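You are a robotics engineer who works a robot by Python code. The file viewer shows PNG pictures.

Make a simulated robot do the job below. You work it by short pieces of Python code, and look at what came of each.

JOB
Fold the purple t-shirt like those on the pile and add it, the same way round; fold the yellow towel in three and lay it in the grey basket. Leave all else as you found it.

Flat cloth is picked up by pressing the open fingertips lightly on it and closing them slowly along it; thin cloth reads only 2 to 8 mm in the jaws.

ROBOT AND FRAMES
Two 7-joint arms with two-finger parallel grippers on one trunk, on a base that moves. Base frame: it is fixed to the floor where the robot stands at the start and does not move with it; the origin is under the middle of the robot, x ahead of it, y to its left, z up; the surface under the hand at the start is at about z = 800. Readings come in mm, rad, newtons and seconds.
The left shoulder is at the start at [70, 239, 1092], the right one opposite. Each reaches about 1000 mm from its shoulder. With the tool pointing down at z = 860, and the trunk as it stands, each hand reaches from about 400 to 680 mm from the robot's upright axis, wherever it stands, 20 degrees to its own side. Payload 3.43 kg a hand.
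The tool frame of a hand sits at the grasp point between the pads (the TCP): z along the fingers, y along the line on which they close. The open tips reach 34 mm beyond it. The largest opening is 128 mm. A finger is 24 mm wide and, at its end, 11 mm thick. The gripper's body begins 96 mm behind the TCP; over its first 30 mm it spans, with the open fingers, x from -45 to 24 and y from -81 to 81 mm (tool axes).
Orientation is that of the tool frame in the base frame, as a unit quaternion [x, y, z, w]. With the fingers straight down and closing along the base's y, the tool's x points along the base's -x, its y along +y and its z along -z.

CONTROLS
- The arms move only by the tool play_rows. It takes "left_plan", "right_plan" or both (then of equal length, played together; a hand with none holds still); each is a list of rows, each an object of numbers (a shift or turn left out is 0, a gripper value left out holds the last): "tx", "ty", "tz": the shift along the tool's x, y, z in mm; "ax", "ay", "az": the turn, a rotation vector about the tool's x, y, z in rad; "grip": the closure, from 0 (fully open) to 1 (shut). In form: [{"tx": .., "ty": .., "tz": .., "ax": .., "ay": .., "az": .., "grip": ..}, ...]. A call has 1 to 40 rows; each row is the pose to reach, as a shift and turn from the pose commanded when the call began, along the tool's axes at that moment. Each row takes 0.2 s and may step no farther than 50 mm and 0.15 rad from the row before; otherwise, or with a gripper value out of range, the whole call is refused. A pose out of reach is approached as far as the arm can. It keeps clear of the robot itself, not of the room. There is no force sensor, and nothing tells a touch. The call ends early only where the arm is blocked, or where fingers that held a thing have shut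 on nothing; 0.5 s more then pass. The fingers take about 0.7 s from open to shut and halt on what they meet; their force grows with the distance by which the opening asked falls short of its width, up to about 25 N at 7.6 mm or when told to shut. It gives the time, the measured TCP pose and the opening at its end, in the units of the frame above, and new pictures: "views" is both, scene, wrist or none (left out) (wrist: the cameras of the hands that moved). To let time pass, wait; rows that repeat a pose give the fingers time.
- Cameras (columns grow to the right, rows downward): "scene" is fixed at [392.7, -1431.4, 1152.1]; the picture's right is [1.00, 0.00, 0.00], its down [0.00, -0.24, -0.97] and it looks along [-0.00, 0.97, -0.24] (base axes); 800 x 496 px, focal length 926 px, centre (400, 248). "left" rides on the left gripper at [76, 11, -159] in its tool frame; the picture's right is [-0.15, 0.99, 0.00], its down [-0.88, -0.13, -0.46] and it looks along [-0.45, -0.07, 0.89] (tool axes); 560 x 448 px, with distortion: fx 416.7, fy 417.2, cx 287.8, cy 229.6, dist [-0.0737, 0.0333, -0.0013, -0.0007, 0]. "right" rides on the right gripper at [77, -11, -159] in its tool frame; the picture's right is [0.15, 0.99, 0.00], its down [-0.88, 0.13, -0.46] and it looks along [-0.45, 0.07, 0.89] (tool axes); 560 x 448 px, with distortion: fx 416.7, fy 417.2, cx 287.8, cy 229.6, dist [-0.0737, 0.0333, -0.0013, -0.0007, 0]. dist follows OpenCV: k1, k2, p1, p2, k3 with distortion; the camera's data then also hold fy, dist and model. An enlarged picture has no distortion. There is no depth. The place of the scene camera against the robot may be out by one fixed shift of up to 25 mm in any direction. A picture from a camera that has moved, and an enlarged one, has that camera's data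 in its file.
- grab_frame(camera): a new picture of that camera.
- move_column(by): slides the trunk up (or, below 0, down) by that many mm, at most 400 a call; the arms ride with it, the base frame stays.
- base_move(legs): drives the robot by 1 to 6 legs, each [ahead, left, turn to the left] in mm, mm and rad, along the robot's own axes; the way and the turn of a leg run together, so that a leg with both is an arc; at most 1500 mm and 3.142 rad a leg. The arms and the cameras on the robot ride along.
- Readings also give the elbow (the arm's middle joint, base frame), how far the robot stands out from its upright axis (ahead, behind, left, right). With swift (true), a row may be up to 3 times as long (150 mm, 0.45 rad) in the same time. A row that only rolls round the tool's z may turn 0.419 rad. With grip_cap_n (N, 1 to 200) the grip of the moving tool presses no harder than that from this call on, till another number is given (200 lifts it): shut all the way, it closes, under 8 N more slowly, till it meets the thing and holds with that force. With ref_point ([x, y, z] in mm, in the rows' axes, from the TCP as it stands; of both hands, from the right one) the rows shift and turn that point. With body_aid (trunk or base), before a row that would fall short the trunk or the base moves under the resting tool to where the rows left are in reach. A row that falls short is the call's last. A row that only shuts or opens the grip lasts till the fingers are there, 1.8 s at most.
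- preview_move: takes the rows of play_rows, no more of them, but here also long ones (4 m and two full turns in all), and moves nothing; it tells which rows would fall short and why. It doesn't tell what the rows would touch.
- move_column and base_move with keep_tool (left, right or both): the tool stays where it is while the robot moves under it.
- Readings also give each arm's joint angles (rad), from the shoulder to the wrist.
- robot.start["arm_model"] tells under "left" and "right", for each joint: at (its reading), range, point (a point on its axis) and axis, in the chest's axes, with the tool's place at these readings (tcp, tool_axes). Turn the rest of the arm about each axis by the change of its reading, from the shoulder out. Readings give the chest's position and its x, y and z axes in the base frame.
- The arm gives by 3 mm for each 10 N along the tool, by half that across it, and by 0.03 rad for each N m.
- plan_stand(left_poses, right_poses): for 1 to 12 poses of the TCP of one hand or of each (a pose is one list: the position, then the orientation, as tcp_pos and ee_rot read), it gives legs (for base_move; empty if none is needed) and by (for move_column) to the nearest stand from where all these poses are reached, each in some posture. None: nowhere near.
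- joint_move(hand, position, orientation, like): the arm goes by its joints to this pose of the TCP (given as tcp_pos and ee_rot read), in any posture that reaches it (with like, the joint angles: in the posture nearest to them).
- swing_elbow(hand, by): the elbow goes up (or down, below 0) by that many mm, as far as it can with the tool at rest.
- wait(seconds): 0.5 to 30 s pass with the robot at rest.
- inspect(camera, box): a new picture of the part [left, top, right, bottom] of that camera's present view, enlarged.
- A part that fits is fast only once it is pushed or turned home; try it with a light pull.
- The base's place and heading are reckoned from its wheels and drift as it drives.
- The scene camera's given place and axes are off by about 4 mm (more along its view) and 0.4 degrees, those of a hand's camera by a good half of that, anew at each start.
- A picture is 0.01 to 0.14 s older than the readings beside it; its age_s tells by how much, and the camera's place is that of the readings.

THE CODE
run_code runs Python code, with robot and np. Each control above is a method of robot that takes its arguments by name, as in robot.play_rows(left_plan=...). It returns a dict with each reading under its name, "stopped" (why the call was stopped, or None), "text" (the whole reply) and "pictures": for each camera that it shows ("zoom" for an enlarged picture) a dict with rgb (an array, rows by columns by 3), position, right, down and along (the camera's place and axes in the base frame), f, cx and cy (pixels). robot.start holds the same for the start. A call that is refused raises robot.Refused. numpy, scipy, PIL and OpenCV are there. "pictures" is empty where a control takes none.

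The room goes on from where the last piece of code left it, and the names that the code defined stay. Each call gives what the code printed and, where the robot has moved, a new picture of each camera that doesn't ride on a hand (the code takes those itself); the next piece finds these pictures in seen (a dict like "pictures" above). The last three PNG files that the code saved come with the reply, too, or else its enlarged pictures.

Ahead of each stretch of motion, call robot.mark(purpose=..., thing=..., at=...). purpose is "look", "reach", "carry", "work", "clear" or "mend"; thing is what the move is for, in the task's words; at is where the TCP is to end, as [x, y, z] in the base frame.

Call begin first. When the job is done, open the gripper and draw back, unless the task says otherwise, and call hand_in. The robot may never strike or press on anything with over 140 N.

Request:
begin()

```text
The code runs in /workdir/runs/start0.
time: 0.0
left_tcp_pos: [575.0, -46.0, 994.1]
left_ee_rot: [0.0, 1.0, 0.0, -0.001]
left_opening: 128.1
left_joint angles: [1.738, 0.166, -1.422, 1.562, -1.405, 1.745, -1.719]
left_elbow: [491.0, 278.0, 1168.0]
right_tcp_pos: [364.7, -479.3, 971.0]
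right_ee_rot: [-0.001, 1.0, 0.0, -0.001]
right_opening: 128.1
right_joint angles: [0.257, 1.862, -0.098, 2.262, -1.248, 1.518, -2.512]
right_elbow: [71.0, -651.0, 1217.0]
trunk travel left (down, up): [-572.0, 368.0]
robot x, y, heading: [0.0, -2.6, 0.001]
stands out: [620.0, 300.0, 340.0, 740.0]
chest position: [3.5, -2.2, 1091.6]
chest axes: [[1.0, 0.0, -0.0032], [0.0, 1.0, 0.002], [0.0032, -0.002, 1.0]]
at 0 s; pictures: scene
```

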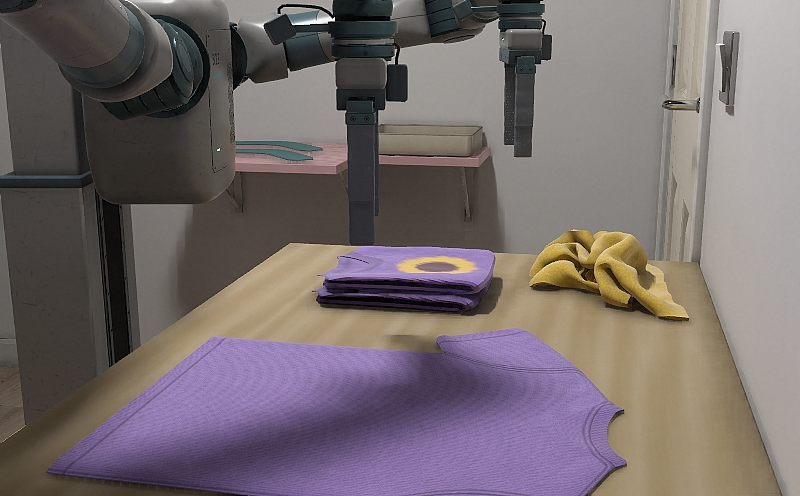

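```python
import numpy as np, cv2
from PIL import Image
print(robot.start.keys())
print(robot.start['arm_model'])
print(robot.start['text'])
for c in ['left','right']:
    r=robot.grab_frame(camera=c)
    p=r['pictures'][c]
    print({k:v for k,v in p.items() if k!='rgb'})
    Image.fromarray(p['rgb']).save(f'{c}0.png')
p=robot.start['pictures']['scene']
print({k:v for k,v in p.items() if k!='rgb'})
Image.fromarray(p['rgb']).resize((1600,992),Image.LANCZOS).save('sc.png')
```

```text
dict_keys(['stopped', 'text', 'time', 'left_tcp_pos', 'left_ee_rot', 'left_opening', 'left_joint angles', 'left_elbow', 'right_tcp_pos', 'right_ee_rot', 'right_opening', 'right_joint angles', 'right_elbow', 'trunk travel left (down, up)', 'robot x, y, heading', 'stands out', 'chest position', 'chest axes', 'pictures', 'arm_model'])
{'left': {'at': [1.73852, 0.16616, -1.42175, 1.56242, -1.40569, 1.74515, -1.71845], 'range': [[-1.15192, 2.96706], [-0.40143, 2.56563], [-2.56563, 2.56563], [0.03491, 2.51327], [-2.86234, 2.86234], [-2.00713, 2.00713], [-3.00197, 3.00197]], 'point': [[66.5, 165.5, 0.2], [66.5, 241.6, 0.1], [191.4, 262.9, 21.6], [487.2, 280.8, 77.6], [534.4, 181.6, 102.1], [567.4, -41.3, 142.7], [567.7, -41.4, 87.7]], 'axis': [[0.0, -1.0, 0.002], [-0.1701, 0.002, 0.9854], [-0.9719, -0.1656, -0.1674], [0.1924, -0.1483, -0.97], [-0.144, 0.9735, -0.1774], [0.9891, 0.1471, 0.0043], [-0.0049, 0.0034, 1.0]], 'slides': [False, False, False, False, False, False, False], 'tcp': [568.5, -42.1, -93.3], 'tool_axes': [[-1.0, 0.0001, -0.0049], [0.0001, 1.0, -0.0034], [0.0049, -0.0034, -1.0]]}, 'right': {'at': [0.25656, 1.86296, -0.09687, 2.26177, -1.24843, 1.51791, -2.51188], 'range': [[-1.15192, 2.96706], [-0.40143, 2.56563], [-2.56563, 2.56563], [0.03491, 2.51327], [-2.86234, 2.86234], [-2.00713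, 2.00713], [-3.00197, 3.00197]], 'point': [[66.5, -161.1, 0.9], [66.5, -237.3, 1.1], [56.9, -360.3, 37.1], [66.9, -648.2, 126.5], [172.5, -609.4, 131.6], [357.1, -474.6, 120.0], [357.4, -474.8, 65.0]], 'axis': [[0.0, -1.0, 0.002], [-0.9665, -0.0005, -0.2568], [-0.074, -0.9571, 0.2803], [-0.1513, 0.2885, 0.9454], [0.8067, 0.5888, -0.0506], [-0.5897, 0.8076, -0.0058], [0.0053, -0.0033, -1.0]], 'slides': [False, False, False, False, False, False, False], 'tcp': [358.4, -475.4, -116.0], 'tool_axes': [[-1.0, -0.0011, -0.0053], [-0.0011, 1.0, -0.0033], [0.0053, -0.0033, -1.0]]}}
time: 0.0
left_tcp_pos: [575.0, -46.0, 994.1]
left_ee_rot: [0.0, 1.0, 0.0, -0.001]
left_opening: 128.1
left_joint angles: [1.738, 0.166, -1.422, 1.562, -1.405, 1.745, -1.719]
left_elbow: [491.0, 278.0, 1168.0]
right_tcp_pos: [364.7, -479.3, 971.0]
right_ee_rot: [-0.001, 1.0, 0.0, -0.001]
right_opening: 128.1
right_joint angles: [0.257, 1.862, -0.098, 2.262, -1.248, 1.518, -2.512]
right_elbow: [71.0, -651.0, 1217.0]
trunk travel left (down, up): [-572.0, 368.0]
robot x, y, heading: [0.0, -2.6, 0.001]
stands out: [620.0, 300.0, 340.0, 740.0]
chest position: [3.5, -2.2, 1091.6]
chest axes: [[1.0, 0.0, -0.0032], [0.0, 1.0, 0.002], [0.0032, -0.002, 1.0]]
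{'position': array([ 497.8,  -34.5, 1153.7]), 'right': array([1.467e-01, 9.892e-01, 9.000e-04]), 'down': array([ 0.8812, -0.1311,  0.4544]), 'along': array([ 0.4495, -0.0659, -0.8908]), 'f': 416.7, 'cx': 287.8, 'cy': 229.6, 'fy': 417.2, 'dist': array([-0.0737,  0.0333, -0.0013, -0.0007,  0.    ]), 'model': 'radial', 'age_s': 0.02}
{'position': array([ 288.7, -490.8, 1129.9]), 'right': array([-0.1475,  0.9891,  0.0014]), 'down': array([0.8807, 0.1306, 0.4552]), 'along': array([ 0.45  ,  0.0683, -0.8904]), 'f': 416.7, 'cx': 287.8, 'cy': 229.6, 'fy': 417.2, 'dist': array([-0.0737,  0.0333, -0.0013, -0.0007,  0.    ]), 'model': 'radial', 'age_s': 0.041}
{'position': array([  392.7, -1431.4,  1152.1]), 'right': array([1.e+00, 5.e-04, 0.e+00]), 'down': array([ 1.000e-04, -2.391e-01, -9.710e-01]), 'along': array([-5.000e-04,  9.710e-01, -2.391e-01]), 'f': 925.5, 'cx': 400.0, 'cy': 248.0, 'age_s': 0.094}
at 0 s; pictures: left0.png, right0.png, sc.png
```

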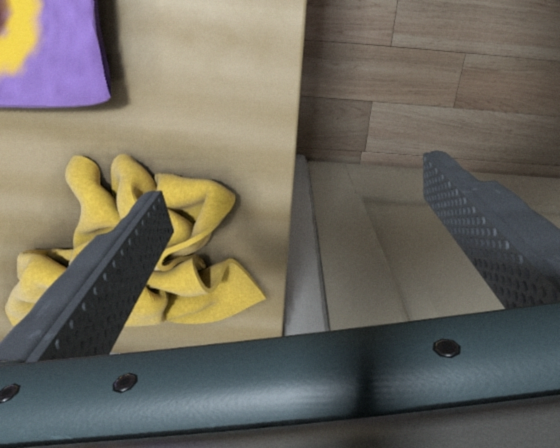

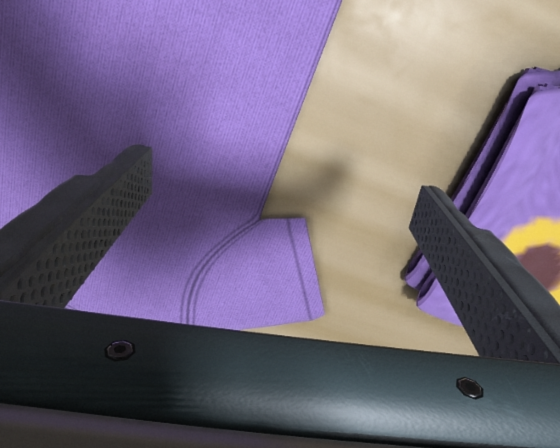

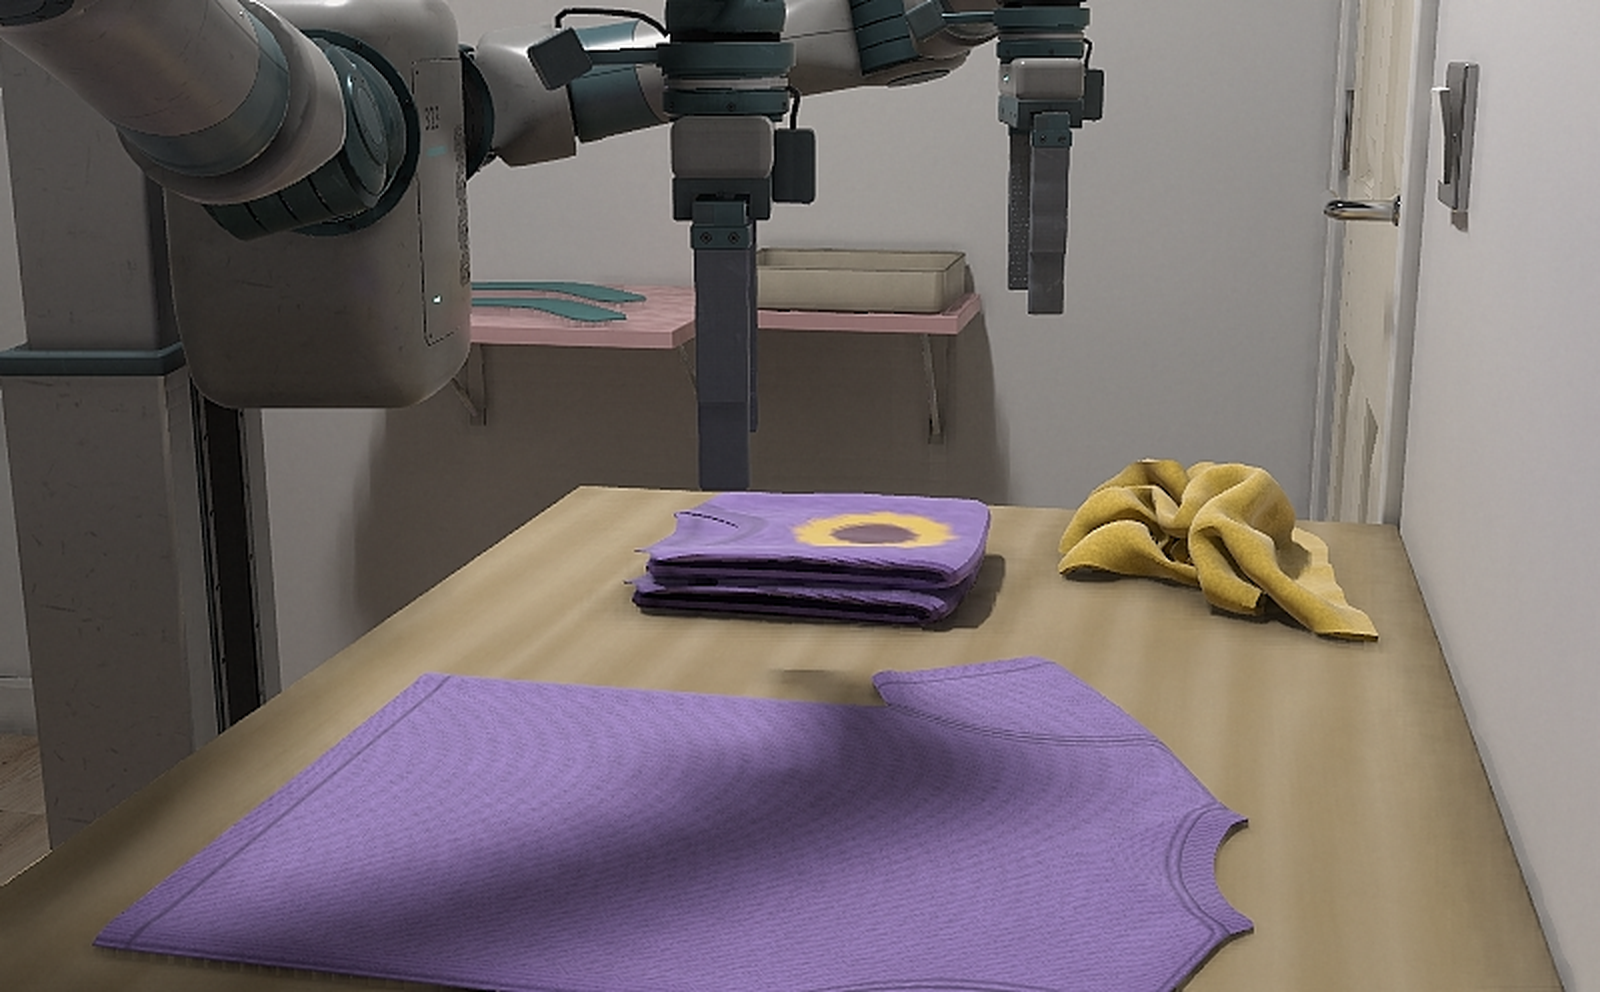

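```python
from scipy.spatial.transform import Rotation as Rot
def ray(p,u,v):
    f=p['f']; fy=p.get('fy',f)
    if 'dist' in p and p['dist'] is not None and np.any(np.array(p['dist'])!=0):
        K=np.array([[f,0,p['cx']],[0,fy,p['cy']],[0,0,1]])
        x,y=cv2.undistortPoints(np.array([[[u,v]]],float),K,np.array(p['dist'],float))[0,0]
    else:
        x,y=(u-p['cx'])/f,(v-p['cy'])/fy
    d=np.array(p['along'])+x*np.array(p['right'])+y*np.array(p['down'])
    return d/np.linalg.norm(d)
def hit(p,u,v,z=800):
    d=ray(p,u,v); o=np.array(p['position'],float)
    return o+d*(z-o[2])/d[2]
def proj(p,P):
    P=np.atleast_2d(np.array(P,float))-np.array(p['position'])
    X=P@np.array(p['right']);Y=P@np.array(p['down']);Z=P@np.array(p['along'])
    Z=np.where(Z<1,1e-3,Z)
    x=X/Z;y=Y/Z
    if 'dist' in p and p['dist'] is not None:
        k1,k2,p1,p2,k3=p['dist']; r2=x*x+y*y
        bad=r2>1.2
        g=1+k1*r2+k2*r2*r2+k3*r2**3
        x,y=x*g+2*p1*x*y+p2*(r2+2*x*x), y*g+p1*(r2+2*y*y)+2*p2*x*y
        x=np.where(bad,1e3,x)
    return np.stack([x*p['f']+p['cx'],y*p.get('fy',p['f'])+p['cy']],-1)
def tri(obs):
    A=np.zeros((3,3));b=np.zeros(3)
    for p,u,v in obs:
        d=ray(p,u,v);M=np.eye(3)-np.outer(d,d);A+=M;b+=M@np.array(p['position'])
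    X=np.linalg.solve(A,b)
    return X,[float(np.linalg.norm(np.cross(X-np.array(p['position']),ray(p,u,v)))) for p,u,v in obs]
def ortho(p,xr,yr,z=800,s=1.0,grid=50,name=None):
    # image: up = +x, left = +y
    xs=np.arange(xr[1],xr[0],-1/s); ys=np.arange(yr[1],yr[0],-1/s)
    YY,XX=np.meshgrid(ys,xs)
    uv=proj(p,np.stack([XX.ravel(),YY.ravel(),np.full(XX.size,z)],-1)).reshape(XX.shape+(2,)).astype(np.float32)
    im=cv2.remap(p['rgb'],uv[...,0],uv[...,1],cv2.INTER_CUBIC)
    im=np.ascontiguousarray(im)
    if grid:
        ov=im.copy()
        for x in range(int(np.ceil(xr[0]/grid)*grid),int(xr[1]),grid):
            r=int(round((xr[1]-x)*s)); cv2.line(ov,(0,r),(im.shape[1],r),(255,255,255),1)
        for y in range(int(np.ceil(yr[0]/grid)*grid),int(yr[1]),grid):
            c=int(round((yr[1]-y)*s)); cv2.line(ov,(c,0),(c,im.shape[0]),(255,255,255),1)
        im=cv2.addWeighted(ov,0.25,im,0.75,0)
        for x in range(int(np.ceil(xr[0]/grid)*grid),int(xr[1]),grid):
            r=int(round((xr[1]-x)*s)); cv2.putText(im,str(x),(2,r+4),0,0.4,(0,255,0),1)
        for y in range(int(np.ceil(yr[0]/grid)*grid),int(yr[1]),grid):
            c=int(round((yr[1]-y)*s)); cv2.putText(im,str(y),(c-15,12),0,0.4,(0,255,255),1)
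    if name: Image.fromarray(im).save(name)
    return im
S0=robot.start['pictures']['scene']
L0=robot.grab_frame(camera='left')['pictures']['left']
R0=robot.grab_frame(camera='right')['pictures']['right']
for n,uv in dict(tabA=(290,243),tabB=(0,443),tabC=(699,262),tabD=(783,496),hemL=(213,337),hemR=(47,472),pit=(443,353),slv1=(437,338),slv2=(523,328),neckL=(624,411),neckR=(626,464)).items():
    print(n,hit(S0,*uv).round())
ortho(S0,(0,900),(-950,300),s=1.0,name='o.png')
z=robot.inspect(camera='scene',box=[300,225,520,335])['pictures']['zoom']
Image.fromarray(z['rgb']).save('z1.png')
z=robot.inspect(camera='scene',box=[220,100,520,230])['pictures']['zoom']
Image.fromarray(z['rgb']).save('z2.png')
print(z['rgb'].shape)
```

```text
tabA [213.  32. 800.]
tabB [  49. -701.  800.]
tabC [840. -89. 800.]
tabD [ 684. -792.  800.]
hemL [ 178. -428.  800.]
hemR [ 109. -753.  800.]
pit [ 439. -480.  800.]
slv1 [ 434. -431.  800.]
slv2 [ 537. -395.  800.]
neckL [ 600. -634.  800.]
neckR [ 577. -739.  800.]
(496, 800, 3)
at 0 s; pictures: o.png, z1.png, z2.png
```

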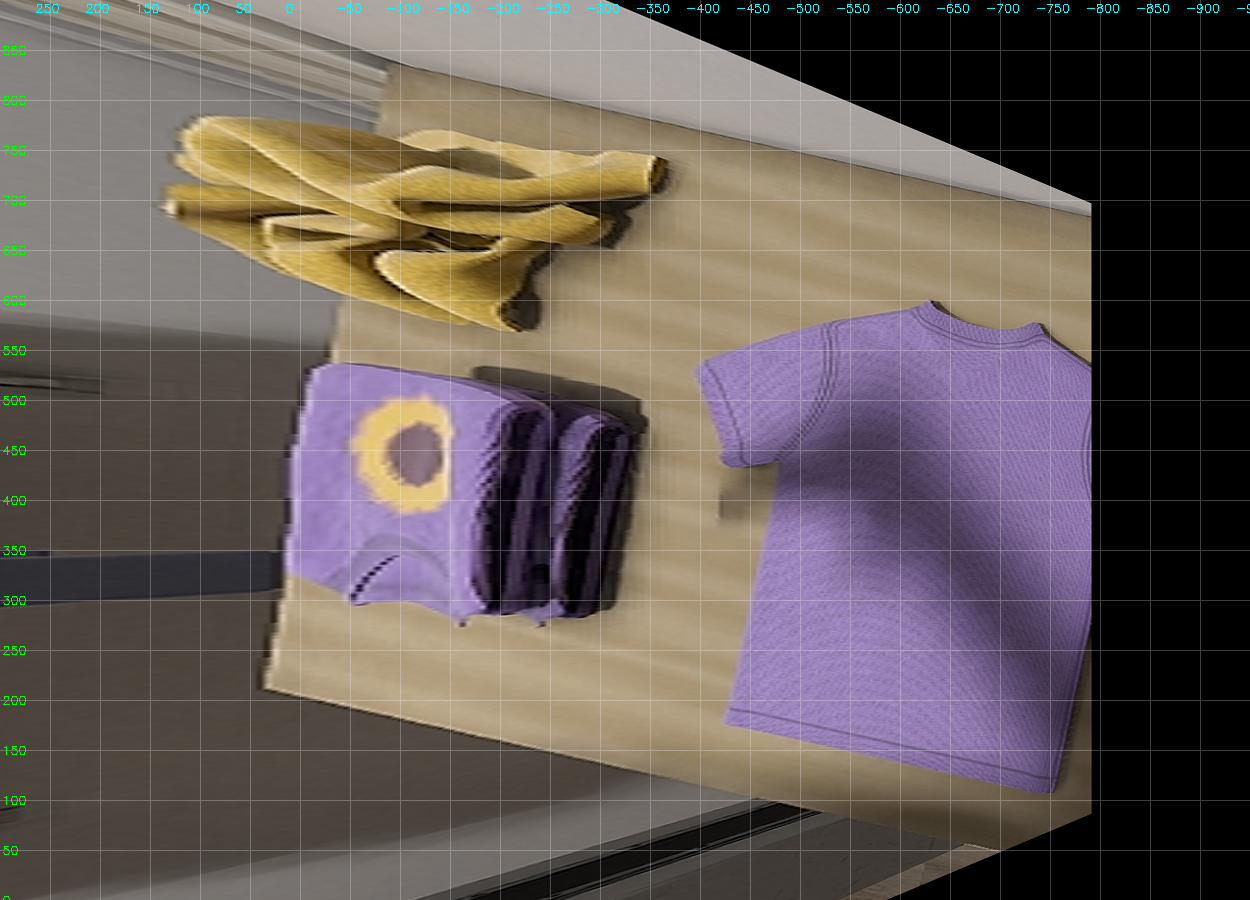

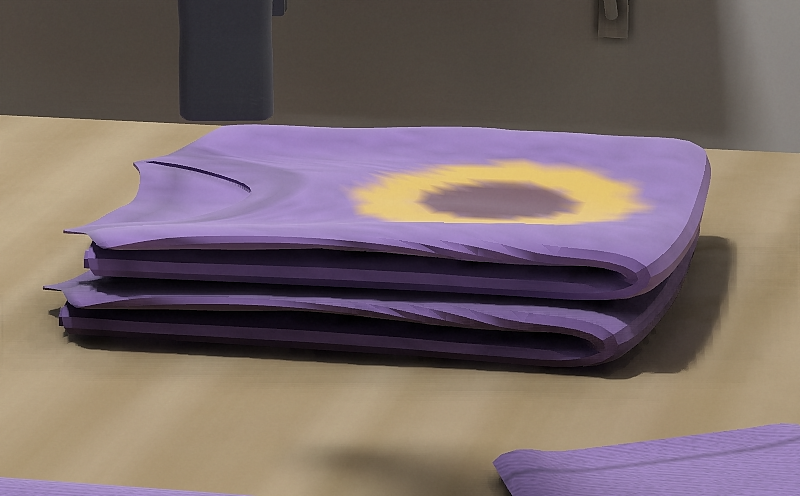

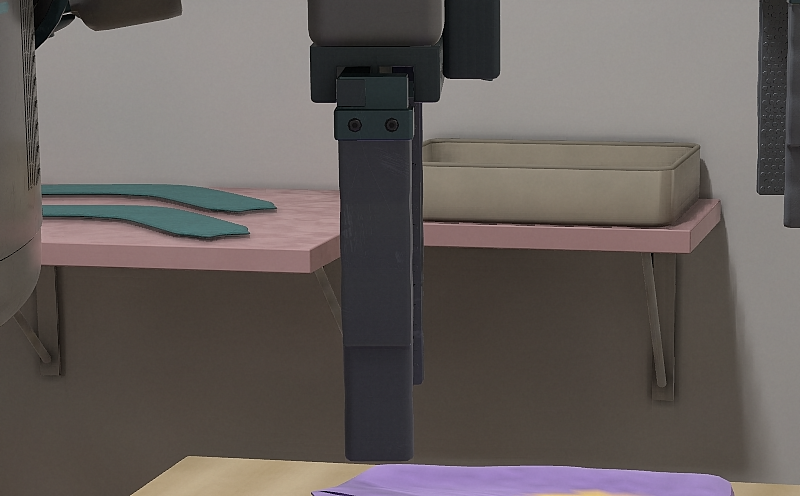

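```python
def zoom(cam,box,name=None):
    z=robot.inspect(camera=cam,box=list(box))['pictures']['zoom']
    if name: Image.fromarray(z['rgb']).save(name)
    return z
Zp1=zoom('scene',[310,240,420,320],'z1.png')
Zp2=zoom('right',[380,40,560,340],'z2.png')
Zp3=zoom('left',[0,0,300,340],'z3.png')
for z in (Zp1,Zp2,Zp3): print(z['rgb'].shape,{k:v for k,v in z.items() if k!='rgb'})
```

```text
(496, 800, 3) {'position': array([  392.7, -1431.4,  1152.1]), 'right': array([1.e+00, 5.e-04, 0.e+00]), 'down': array([ 1.000e-04, -2.391e-01, -9.710e-01]), 'along': array([-5.000e-04,  9.710e-01, -2.391e-01]), 'f': 5738.4, 'cx': 617.0, 'cy': 49.6, 'age_s': 0.094}
(445, 560, 3) {'position': array([ 288.7, -490.8, 1129.9]), 'right': array([-0.1475,  0.9891,  0.0014]), 'down': array([0.8807, 0.1306, 0.4552]), 'along': array([ 0.45  ,  0.0683, -0.8904]), 'f': 599.1, 'cx': 127.7, 'cy': 281.3, 'age_s': 0.041}
(445, 560, 3) {'position': array([ 497.8,  -34.5, 1153.7]), 'right': array([1.467e-01, 9.892e-01, 9.000e-04]), 'down': array([ 0.8812, -0.1311,  0.4544]), 'along': array([ 0.4495, -0.0659, -0.8908]), 'f': 528.0, 'cx': 380.8, 'cy': 300.7, 'age_s': 0.02}
at 0 s; pictures: z1.png, z2.png, z3.png
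```

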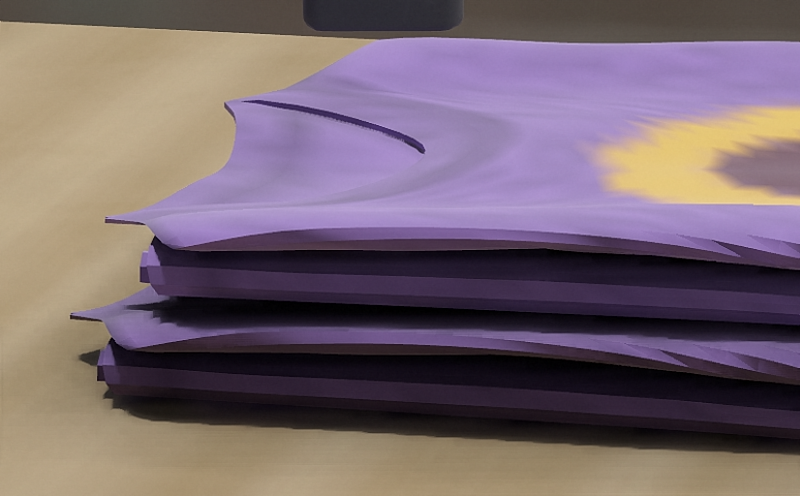

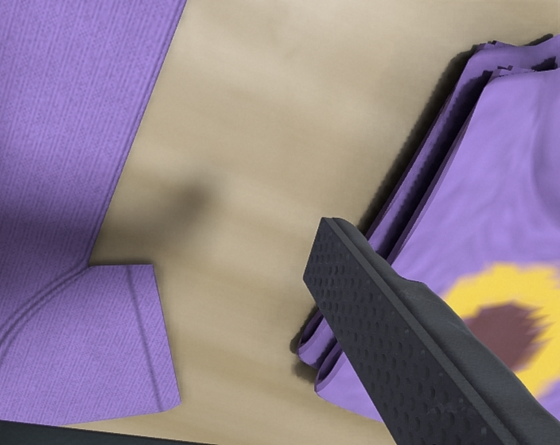

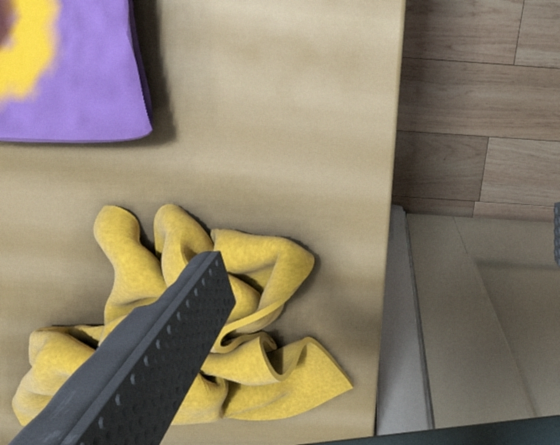

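```python
print('slv1',tri([(S0,437,338),(R0,305,218)]))
print('slv2',tri([(S0,523,328),(R0,325,317)]))
print('hit R', hit(R0,305,218),hit(R0,325,317),hit(R0,260,218),hit(R0,340,0))
print('L table edge',hit(L0,306,0),hit(L0,283,335))
a=ortho(R0,(100,700),(-800,-100),s=1.2)
b=ortho(L0,(300,900),(-450,250),s=1.2)
Image.fromarray(a).save('a.png');Image.fromarray(b).save('b.png')
a=ortho(R0,(200,650),(-450,-50),z=845,s=1.5)
b=ortho(L0,(200,650),(-450,-50),z=845,s=1.5)
c=ortho(S0,(200,650),(-450,-50),z=845,s=1.5)
Image.fromarray(np.hstack([a,b,c])).save('c.png')
```

```text
slv1 (array([ 435.36237927, -453.66654315,  809.04515338]), [2.1609979493622027, 2.160997949361928])
slv2 (array([ 536.19046817, -417.04647331,  809.23662605]), [2.871178968656517, 2.8711789686562783])
hit R [ 441.93071558 -452.25541359  800.        ] [ 547.0493164  -414.17744683  800.        ] [ 447.72538005 -491.28561326  800.        ] [ 270.61584617 -455.76414813  800.        ]
L table edge [486.15784209 -18.50244286 800.        ] [804.20416829 -84.96052164 800.        ]
at 0 s; pictures: a.png, b.png, c.png
```

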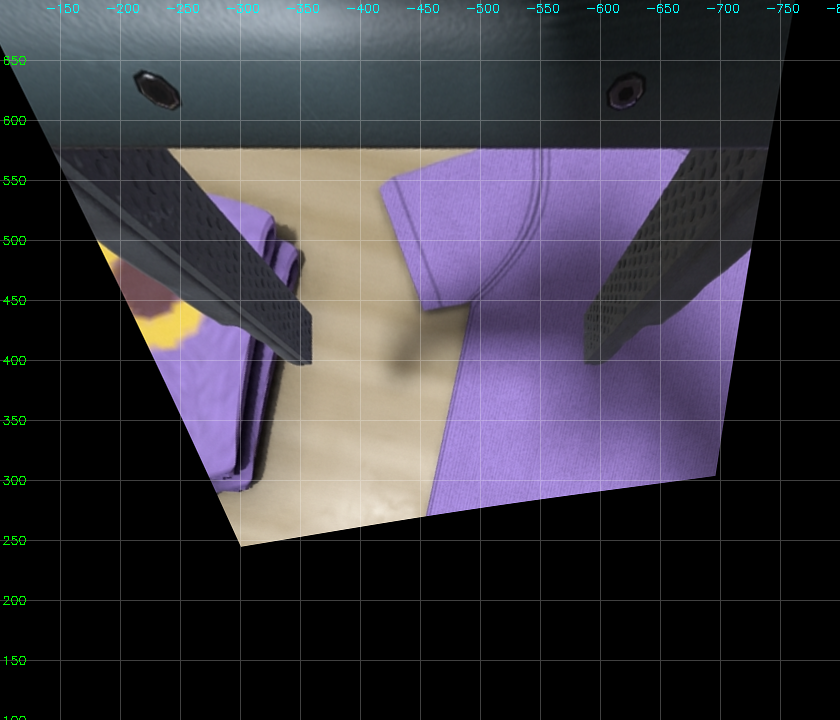

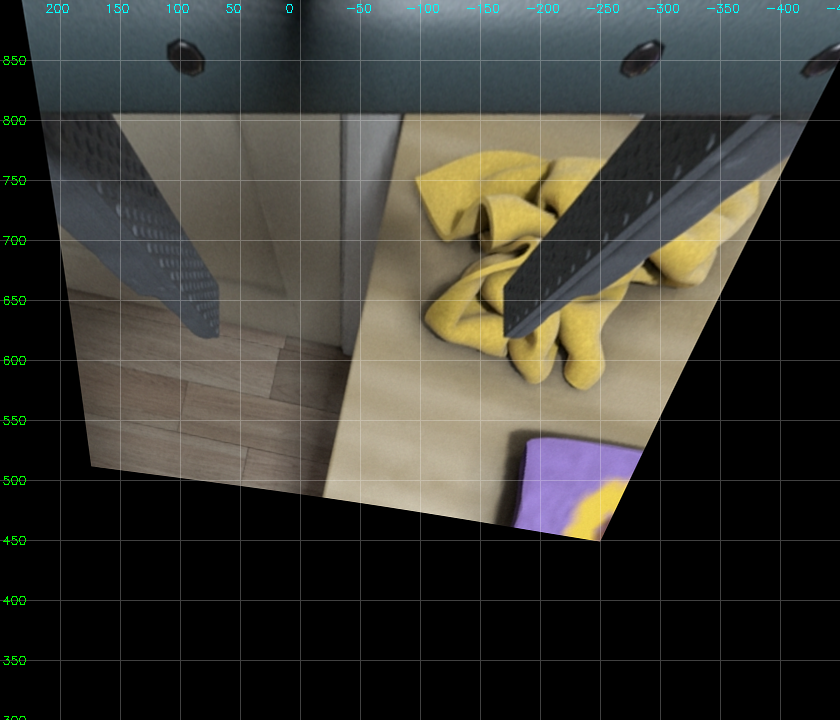

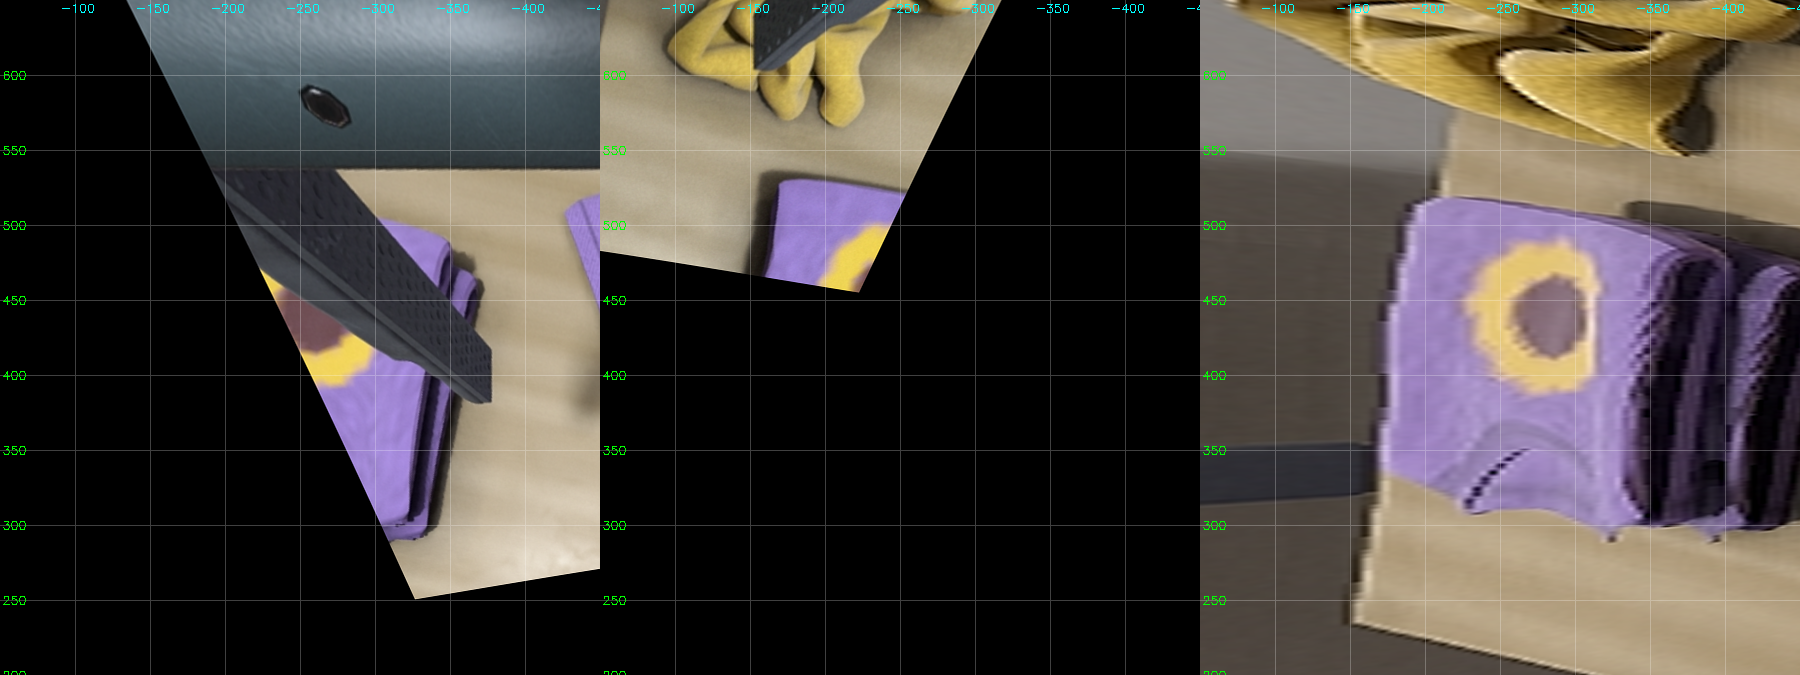

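```python
from scipy.spatial.transform import Slerp
TH=np.radians(-11.8)
def Rz(a): return Rot.from_euler('z',a).as_matrix()
RD=np.diag([-1.,1,-1])
class F: th=TH; o=np.zeros(3)
def W(u,v,z): return Rz(F.th)@np.array([u,v,z],float)+F.o
def T(P): return (np.asarray(P,float)-F.o)@Rz(F.th)
def ori(yaw=0,lu=0,lv=0):
    # yaw deg in table frame; the hand leans (its top) toward +u by lu, toward +v by lv degrees
    return Rz(F.th)@Rot.from_rotvec(np.radians([-lv,lu,0])).as_matrix()@Rz(np.radians(yaw))@RD
cmd={}; last={}
def sync(r,hands=('left','right')):
    for h in hands: cmd[h]=(np.array(r[h+'_tcp_pos'],float),Rot.from_quat(r[h+'_ee_rot']).as_matrix())
sync(robot.start); last=dict(robot.start)
def row(h,P,R,g=None,ref=None):
    p0,R0_=ref if ref is not None else cmd[h]
    t=R0_.T@(P-p0); a=Rot.from_matrix(R0_.T@R).as_rotvec()
    d=dict(tx=float(t[0]),ty=float(t[1]),tz=float(t[2]),ax=float(a[0]),ay=float(a[1]),az=float(a[2]))
    if g is not None: d['grip']=float(np.clip(g,0,1))
    return d
def virt(stand,u,v,z,yaw=0,lu=0,lv=0):
    # pose as it would be for a robot at table (su,sv) facing the table, expressed for the robot as it stands at the start
    return np.array([u-stand[0],v-stand[1],z],float), Rz(-F.th)@ori(yaw,lu,lv)
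def vprev(stand,Ls,Rs):
    kw={}
    if Ls: kw['left_plan']=[row('left',*virt(stand,*a)) for a in Ls]
    if Rs: kw['right_plan']=[row('right',*virt(stand,*a)) for a in Rs]
    return robot.preview_move(**kw)
st=(-60,-420)
r=vprev(st,[(590,-320,900,30),(590,-320,836,30),(590,-462,980,0),(590,-600,850,-30)],[(280,-400,900,0),(280,-400,836,0),(280,-462,900,0),(280,-525,850,0)])
print(r.keys()); print(r['text'])
r=vprev(st,[(280,-700,900,0),(280,-700,836,0),(280,-634,900,0),(280,-570,850,0)],[(590,-776,900,-30),(590,-776,836,-30),(590,-634,980,0),(590,-490,850,0)])
print(r['text'])
```

```text
dict_keys(['stopped', 'text', 'right hand would fall short', 'pictures'])
right hand would fall short: row 1, 2, 3, 4 (row 1: joint 4 at its end (1 is at the shoulder); short by 342.0 mm and 0.0 rad; the last pose is in reach with the trunk moved by -100.0 mm; with body_aid the robot looks for a place from which the rows are in reach)
right hand would fall short: row 4 (row 4: joint 1, 2 at its end (1 is at the shoulder); short by 177.0 mm and 0.0 rad; the last pose is in reach with the trunk moved by 150.0 mm; with body_aid the robot looks for a place from which the rows are in reach)
at 0 s; pictures: scene
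```

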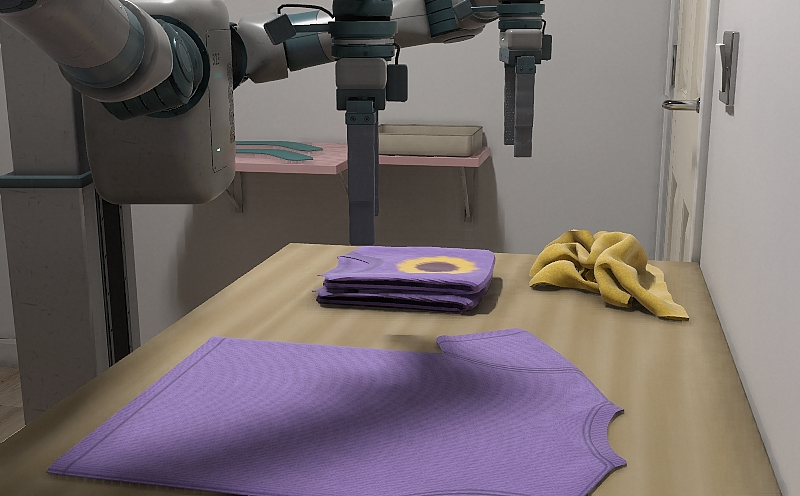

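```python
from scipy.optimize import least_squares
AM=robot.start['arm_model']
def _rot(a,t):
    K=np.array([[0,-a[2],a[1]],[a[2],0,-a[0]],[-a[1],a[0],0]]); return np.eye(3)+np.sin(t)*K+(1-np.cos(t))*K@K
ARM={}
for h in AM:
    m=AM[h]; ax=np.array(m['axis']); ax/=np.linalg.norm(ax,axis=1)[:,None]
    ARM[h]=dict(at=np.array(m['at']),rng=np.array(m['range']),pt=np.array(m['point']),ax=ax,tcp=np.array(m['tcp']),R=Rot.from_matrix(np.array(m['tool_axes']).T).as_matrix())
def fk(h,q):
    m=ARM[h]; R=np.eye(3); t=np.zeros(3); pts=[]
    for i in range(7):
        pts.append(R@m['pt'][i]+t)
        Ri=_rot(m['ax'][i],q[i]-m['at'][i]); t=R@(m['pt'][i]-Ri@m['pt'][i])+t; R=R@Ri
    return R@m['tcp']+t,R@m['R'],np.array(pts)
def ik(h,P,R,q0,margin=0.08):
    m=ARM[h]; lo=m['rng'][:,0]+margin; hi=m['rng'][:,1]-margin
    q0=np.clip(q0,lo+1e-3,hi-1e-3)
    def f(q):
        p,r,_=fk(h,q); return np.concatenate([p-P,300*Rot.from_matrix(r@R.T).as_rotvec(),2*(q-q0)])
    s=least_squares(f,q0,bounds=(lo,hi),max_nfev=40)
    return s.x,np.linalg.norm(s.fun[:6])
import time
for h,sg in (('right',-1),):
  for cz in (1092,1190,1290):
    print(h,cz)
    for x in (300,350,400,500,600,680,750):
        s=''
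        for y in (300,200,100,0,-100,-200,-300,-400,-500):
            q,e=ik(h,np.array([x,y,836-cz]),RD,np.array([1.3,0.8,-0.9*sg*-1*-1,1.7,-1.3,1.6,-1.7]) if False else np.array([1.2,0.9,1.0,1.8,-1.3,1.6,-1.9]))
            s+=f'{e:6.0f}'
        print(x,s)
print(robot.plan_stand(left_poses=[list(W(590,-320,836))+list(Rot.from_matrix(ori(30)).as_quat()),list(W(590,-600,850))+list(Rot.from_matrix(ori(0)).as_quat()),list(W(280,-700,836))+list(Rot.from_matrix(ori(0)).as_quat())],right_poses=[list(W(280,-400,836))+list(Rot.from_matrix(ori(0)).as_quat()),list(W(280,-525,850))+list(Rot.from_matrix(ori(0)).as_quat()),list(W(590,-776,836))+list(Rot.from_matrix(ori(0)).as_quat())]))
```

```text
right 1092
300     52     0     0     3    52    79    75    41     0
350     39     0     0     0    17    40    37     8     0
400     30     0     0     0     0     1     0     0     0
500     27     0     0     0     0     0     0     0     0
600     45     0     0     0     0     0     0     0     0
680     72     7     0     0     0     0     0     0     0
750    104    45     0     0     0     0     0     0    21
right 1190
300     45     0     0     0    34    59    55    23     0
350     34     0     0     0     1    22    19     0     0
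400     28     0     0     0     0     0     0     0     0
500     29     0     0     0     0     0     0     0     0
600     49     0     0     0     0     0     0     0     0
680     77    13     0     0     0     0     0     0     0
750    109    51     4     0     0     0     0     0    25
right 1290
300     32     0     0     0     0    13    10     0     0
350     28     0     0     0     0     0     0     0     0
400     26     0     0     0     0     0     0     0     0
500     35     0     0     0     0     0     0     0     0
600     59     0     0     0     0     0     0     0     0
680     90    27     0     0     0     0     0     0     3
750    123    66    21     0     0     0     0     1    36
{'stopped': None, 'text': 'legs: [[-150.0, -525.0, 0.0], [0.0, 0.0, -0.262]]\nby: 0.0', 'legs': [[-150.0, -525.0, 0.0], [0.0, 0.0, -0.262]], 'by': 0.0, 'pictures': {}}
at 0 s; pictures: scene
```

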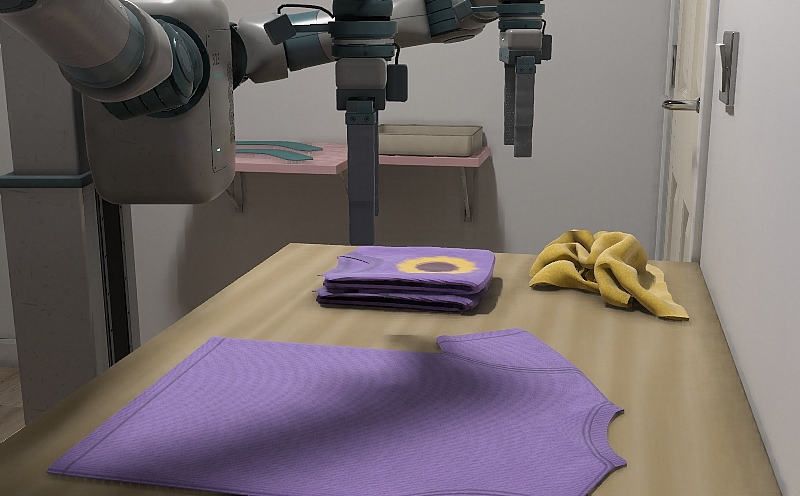

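```python
def leg_to(xy,hd):
    x,y,h0=last['robot x, y, heading']
    d=Rz(-h0)[:2,:2]@(np.array(xy[:2])-np.array([x,y])); t=hd-h0
    if abs(t)>1e-4: d=Rz(-t/2)[:2,:2]@d*(t/2)/np.sin(t/2)
    return [float(d[0]),float(d[1]),float(t)]
def show(r):
    print('t',r.get('time'),'stopped',r['stopped'])
    for h in ('left','right'):
        R=Rot.from_quat(r[h+'_ee_rot']).as_matrix()
        print(h,'T',T(r[h+'_tcp_pos']).round(1),'err',(T(r[h+'_tcp_pos'])-T(cmd[h][0])).round(1),'aerr',round(np.degrees(Rot.from_matrix(R@cmd[h][1].T).magnitude()),1),'open',r[h+'_opening'],'q',np.round(r[h+'_joint angles'],2),'elb',T(r[h+'_elbow']).round())
    print('base',T(list(r['robot x, y, heading'][:2])+[0]).round(1),round(np.degrees(r['robot x, y, heading'][2]-F.th),2),'chest z',r['chest position'][2],'out',r['stands out'])
def grab(c,name=None):
    p=robot.grab_frame(camera=c)['pictures'][c]
    if name: Image.fromarray(p['rgb']).save(name)
    return p
def orthoT(p,ur,vr,z=803,s=1.0,grid=50,name=None):
    q=dict(p); q['position']=T(p['position'])
    for k in ('right','down','along'): q[k]=np.array(p[k])@Rz(F.th)
    return ortho(q,ur,vr,z,s,grid,name)
def hitT(p,u,v,z=803): return T(hit(p,u,v,z))
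lg=leg_to(W(-90,-520,0),TH); print(lg)
robot.mark(purpose='reach',thing='purple t-shirt',at=[float(a) for a in W(485,-565,994)])
last=robot.base_move(legs=[lg]); sync(last); show(last)
L1=grab('left');R1=grab('right')
Image.fromarray(np.hstack([L1['rgb'],R1['rgb']])).save('lr.png')
Image.fromarray(np.hstack([orthoT(L1,(200,850),(-900,-200)),orthoT(R1,(100,750),(-1400,-600))])).save('o.png')
```

```text
[-143.75170589419488, -506.23912134448665, -0.2069488517353309]
t 3.5 stopped None
left T [ 483.6 -562.6  994.3] err [0. 0. 0.] aerr 0.0 open 128.1 q [ 1.74  0.16 -1.42  1.56 -1.4   1.75 -1.72] elb [ 401. -238. 1168.]
right T [ 272.2 -995.3  970.9] err [0. 0. 0.] aerr 0.0 open 128.1 q [ 0.26  1.86 -0.1   2.26 -1.25  1.52 -2.51] elb [  -22. -1165.  1216.]
base [ -91.5 -515.     0. ] 0.05 chest z 1091.6 out [620.0, 300.0, 340.0, 740.0]
at 3 s; pictures: scene, lr.png, o.png
```

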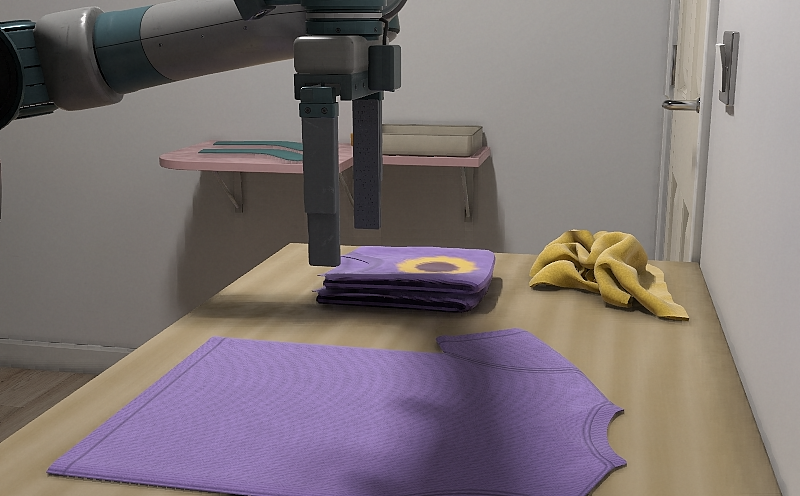

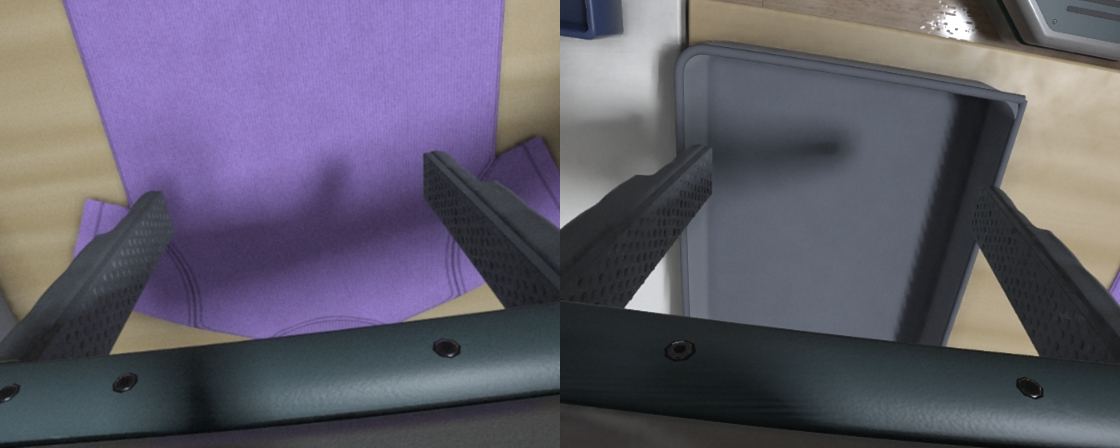

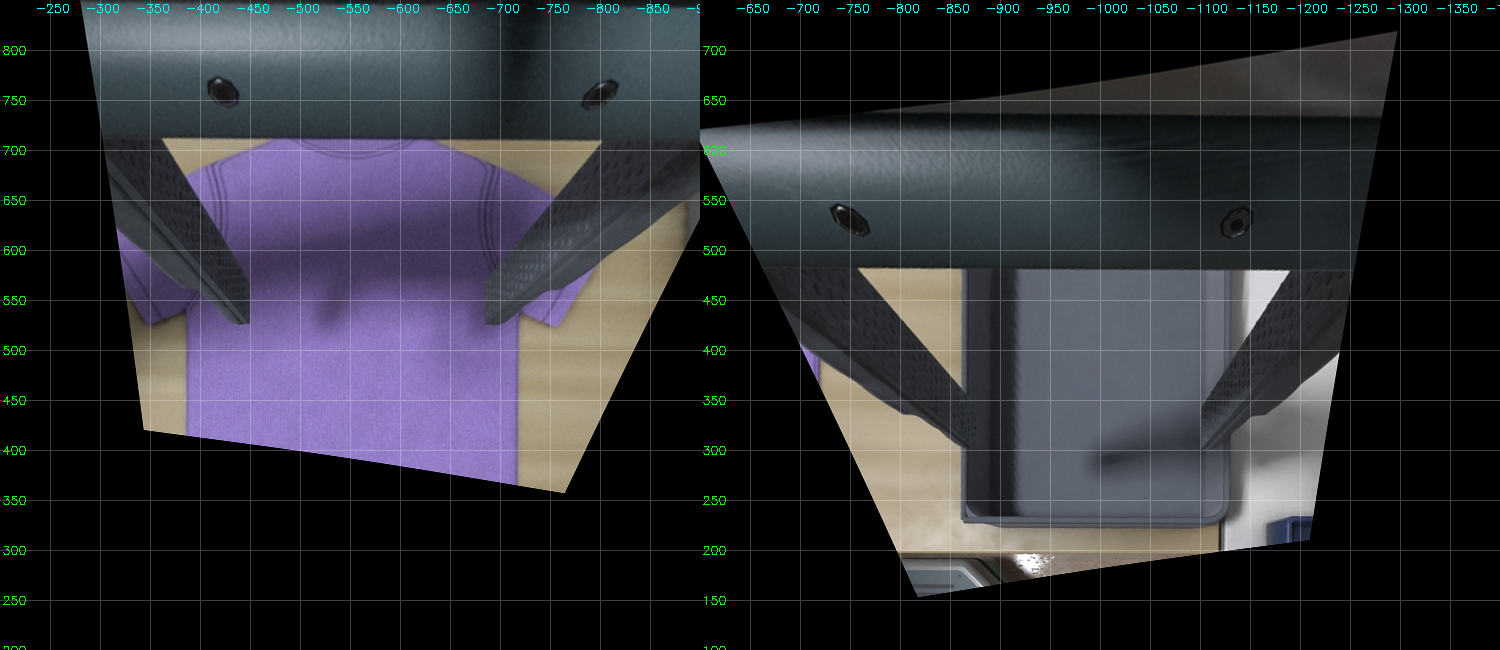

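```python
print('pred right finger',proj(Zp1,[[352.7,-554.3,937],[376.7,-554.3,937]]))
print('pred left finger S0',proj(S0,[[563,-121,960],[587,-121,960]]))
Zf=zoom('scene',[290,190,400,280],'z1.png')
P,R=cmd['left']
for sy in (-1,1):
    print(sy,proj(Zf,[P+R@np.array([sx*12,sy*yy,34]) for sx in (1,-1) for yy in (64,75)]).round(1))
Zq=zoom('scene',[400,235,520,325],'z2.png')
Zs=zoom('scene',[420,310,540,380],'z3.png')
```

```text
pred right finger [[365.62609097  44.15772559]
 [518.1210536   44.17290311]]
pred left finger S0 [[520.02254089 158.99821053]
 [536.87347017 158.99908532]]
-1 [[298.8 413.3]
 [277.2 432.5]
 [457.5 422.5]
 [438.  442. ]]
1 [[512.7 223.1]
 [528.3 209.2]
 [650.3 229.9]
 [664.3 215.8]]
at 3 s; pictures: z1.png, z2.png, z3.png
```

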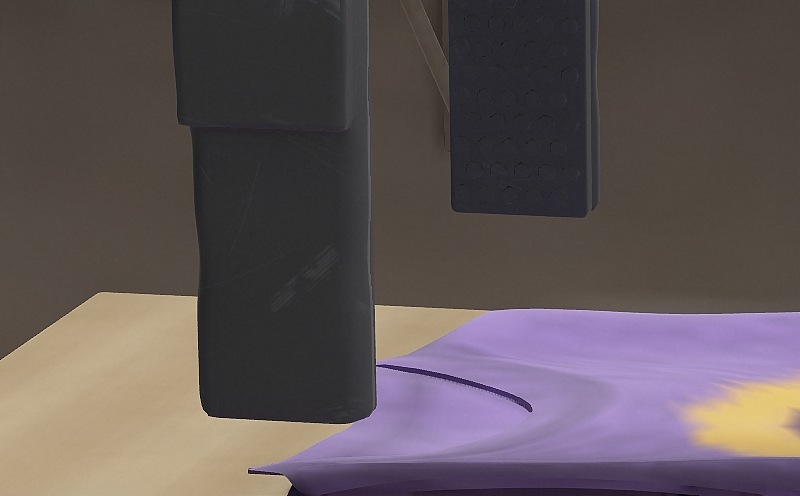

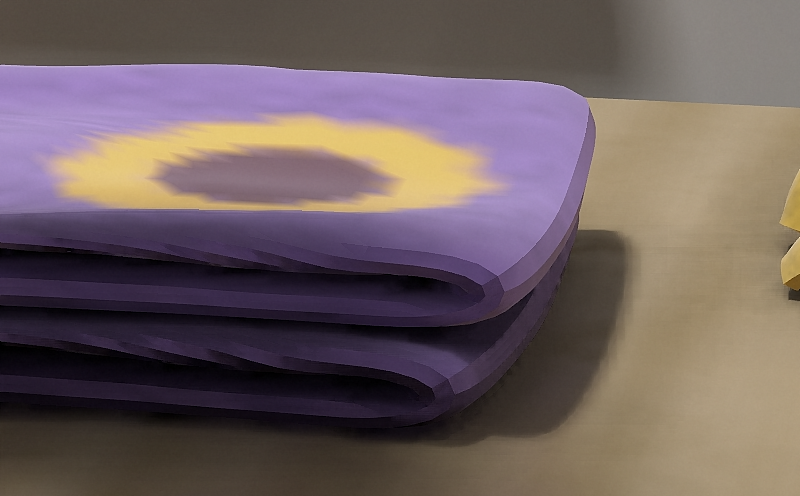

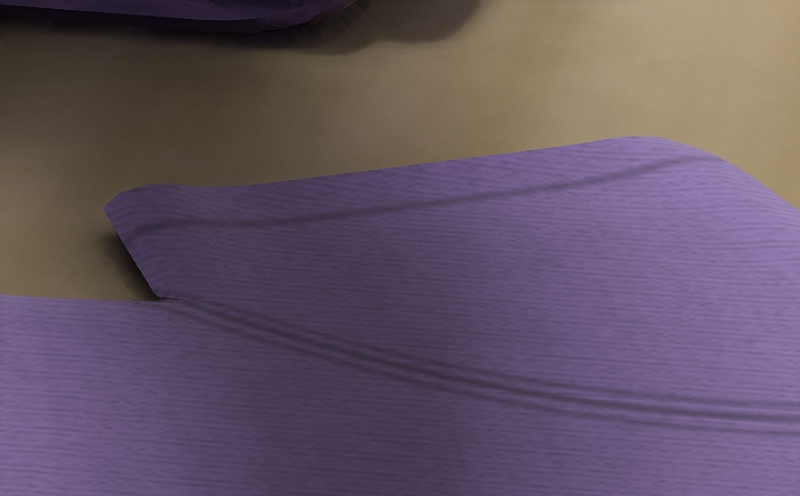

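```python
from scipy.interpolate import PchipInterpolator
# a waypoint: [u,v,z,yaw,lu,lv,opening]
def cur(h):
    P,R=cmd[h]; M=Rz(-F.th)@R@RD.T
    zc=M[:,2]; ang=np.arccos(np.clip(zc[2],-1,1)); axv=np.cross([0,0,1],zc); n=np.linalg.norm(axv)
    rv=axv/n*ang if n>1e-9 else np.zeros(3)
    Y=Rot.from_rotvec(rv).as_matrix().T@M
    yaw=np.degrees(np.arctan2(Y[1,0],Y[0,0]))
    yaw=yawref[h]+((yaw-yawref[h]+180)%360-180)
    return np.array(list(T(P))+[yaw,np.degrees(rv[1]),-np.degrees(rv[0]),opn[h]])
yawref={'left':0.,'right':0.}; opn={'left':128.,'right':128.}
def pose(w): return W(*w[:3]),ori(*w[3:6])
def sample(paths,step=42,astep=0.13,ease=True,starts=None,gstep=40):
    # paths: dict hand -> list of waypoints (equal count); returns dict hand -> array of samples
    A={h:np.array([starts[h] if starts else cur(h)]+[list(w) for w in ws],float) for h,ws in paths.items()}
    n=len(next(iter(A.values())))
    def cost(a):
        d=np.diff(a,axis=0)
        return np.maximum.reduce([np.linalg.norm(d[:,:3],axis=1)/step,np.radians(np.linalg.norm(d[:,3:6],axis=1))/astep,np.abs(d[:,6])/gstep])
    seg=np.maximum(np.maximum.reduce([cost(a) for a in A.values()]),1e-3)
    s=np.concatenate([[0],np.cumsum(seg)])
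    ss=np.linspace(0,s[-1],600)
    Fn={h:PchipInterpolator(s,a,axis=0) for h,a in A.items()}
    c=np.concatenate([[0],np.cumsum(np.maximum.reduce([cost(f(ss)) for f in Fn.values()])+1e-9)])
    N=max(1,int(np.ceil(c[-1])))
    if ease and c[-1]>1.5:
        N+=1; w=np.ones(N); w[0]=0.6; w[-1]=0.45; tt=np.cumsum(w)/w.sum()*c[-1]
    else: tt=np.arange(1,N+1)/N*c[-1]
    sp=np.interp(tt,c,ss); sp[-1]=s[-1]
    return {h:f(sp) for h,f in Fn.items()}
def rows_of(S,grip=True):
    return {h+'_plan':[row(h,*pose(w),(1-w[6]/128.) if grip else None) for w in a] for h,a in S.items()}
def play(S,**kw):
    global last
    n=len(next(iter(S.values())))
    for i in range(0,n,40):
        Sx={h:a[i:i+40] for h,a in S.items()}
        r=robot.play_rows(**rows_of(Sx),**kw)
        last=r
        for h,a in Sx.items():
            cmd[h]=pose(a[-1]); yawref[h]=a[-1][3]; opn[h]=a[-1][6]
        if r['stopped']:
            print('STOPPED',r['text']); show(r); sync(r,list(Sx)); return r
    show(r); return r
def go(left=None,right=None,step=42,astep=0.13,ease=True,gstep=40,**kw):
    paths={}
    if left is not None: paths['left']=left
    if right is not None: paths['right']=right
    return play(sample(paths,step,astep,ease,gstep=gstep),**kw)
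def prev(left=None,right=None):
    kw={}
    if left is not None: kw['left_plan']=[row('left',*pose(w)) for w in left]
    if right is not None: kw['right_plan']=[row('right',*pose(w)) for w in right]
    t=robot.preview_move(**kw)['text']; print('PREVIEW:',t); return t
Lw=[[540,-430,975,15,0,0,90],[585,-335,930,30,0,0,55],[585,-335,836,30,0,0,55],[590,-465,980,0,0,0,0],[590,-600,850,-10,0,-30,0],[590,-600,950,0,0,0,0],[480,-640,950,0,0,0,0],[280,-690,930,0,0,0,0],[280,-690,836,0,0,0,0],[280,-635,900,0,0,0,0],[280,-570,850,0,0,20,0]]
Rw=[[350,-740,955,0,0,0,90],[285,-415,930,0,0,0,55],[285,-415,836,0,0,0,55],[285,-465,900,0,0,0,0],[285,-530,850,0,0,-30,0],[285,-530,950,0,0,0,0],[360,-850,950,0,0,0,0],[585,-770,930,-30,0,0,0],[585,-770,836,-30,0,0,0],[590,-635,980,0,0,0,0],[590,-500,850,10,0,30,0]]
prev(Lw,Rw)
```

```text
PREVIEW: right hand would fall short: row 2, 3, 4, 5, 6, 7, 9, 10, 11 (row 2: joint 1, 2 at its end (1 is at the shoulder); short by 220.0 mm and 0.0 rad; the last pose is in reach with the trunk moved by 200.0 mm; with body_aid the robot looks for a place from which the rows are in reach)
at 3 s; pictures: scene
```

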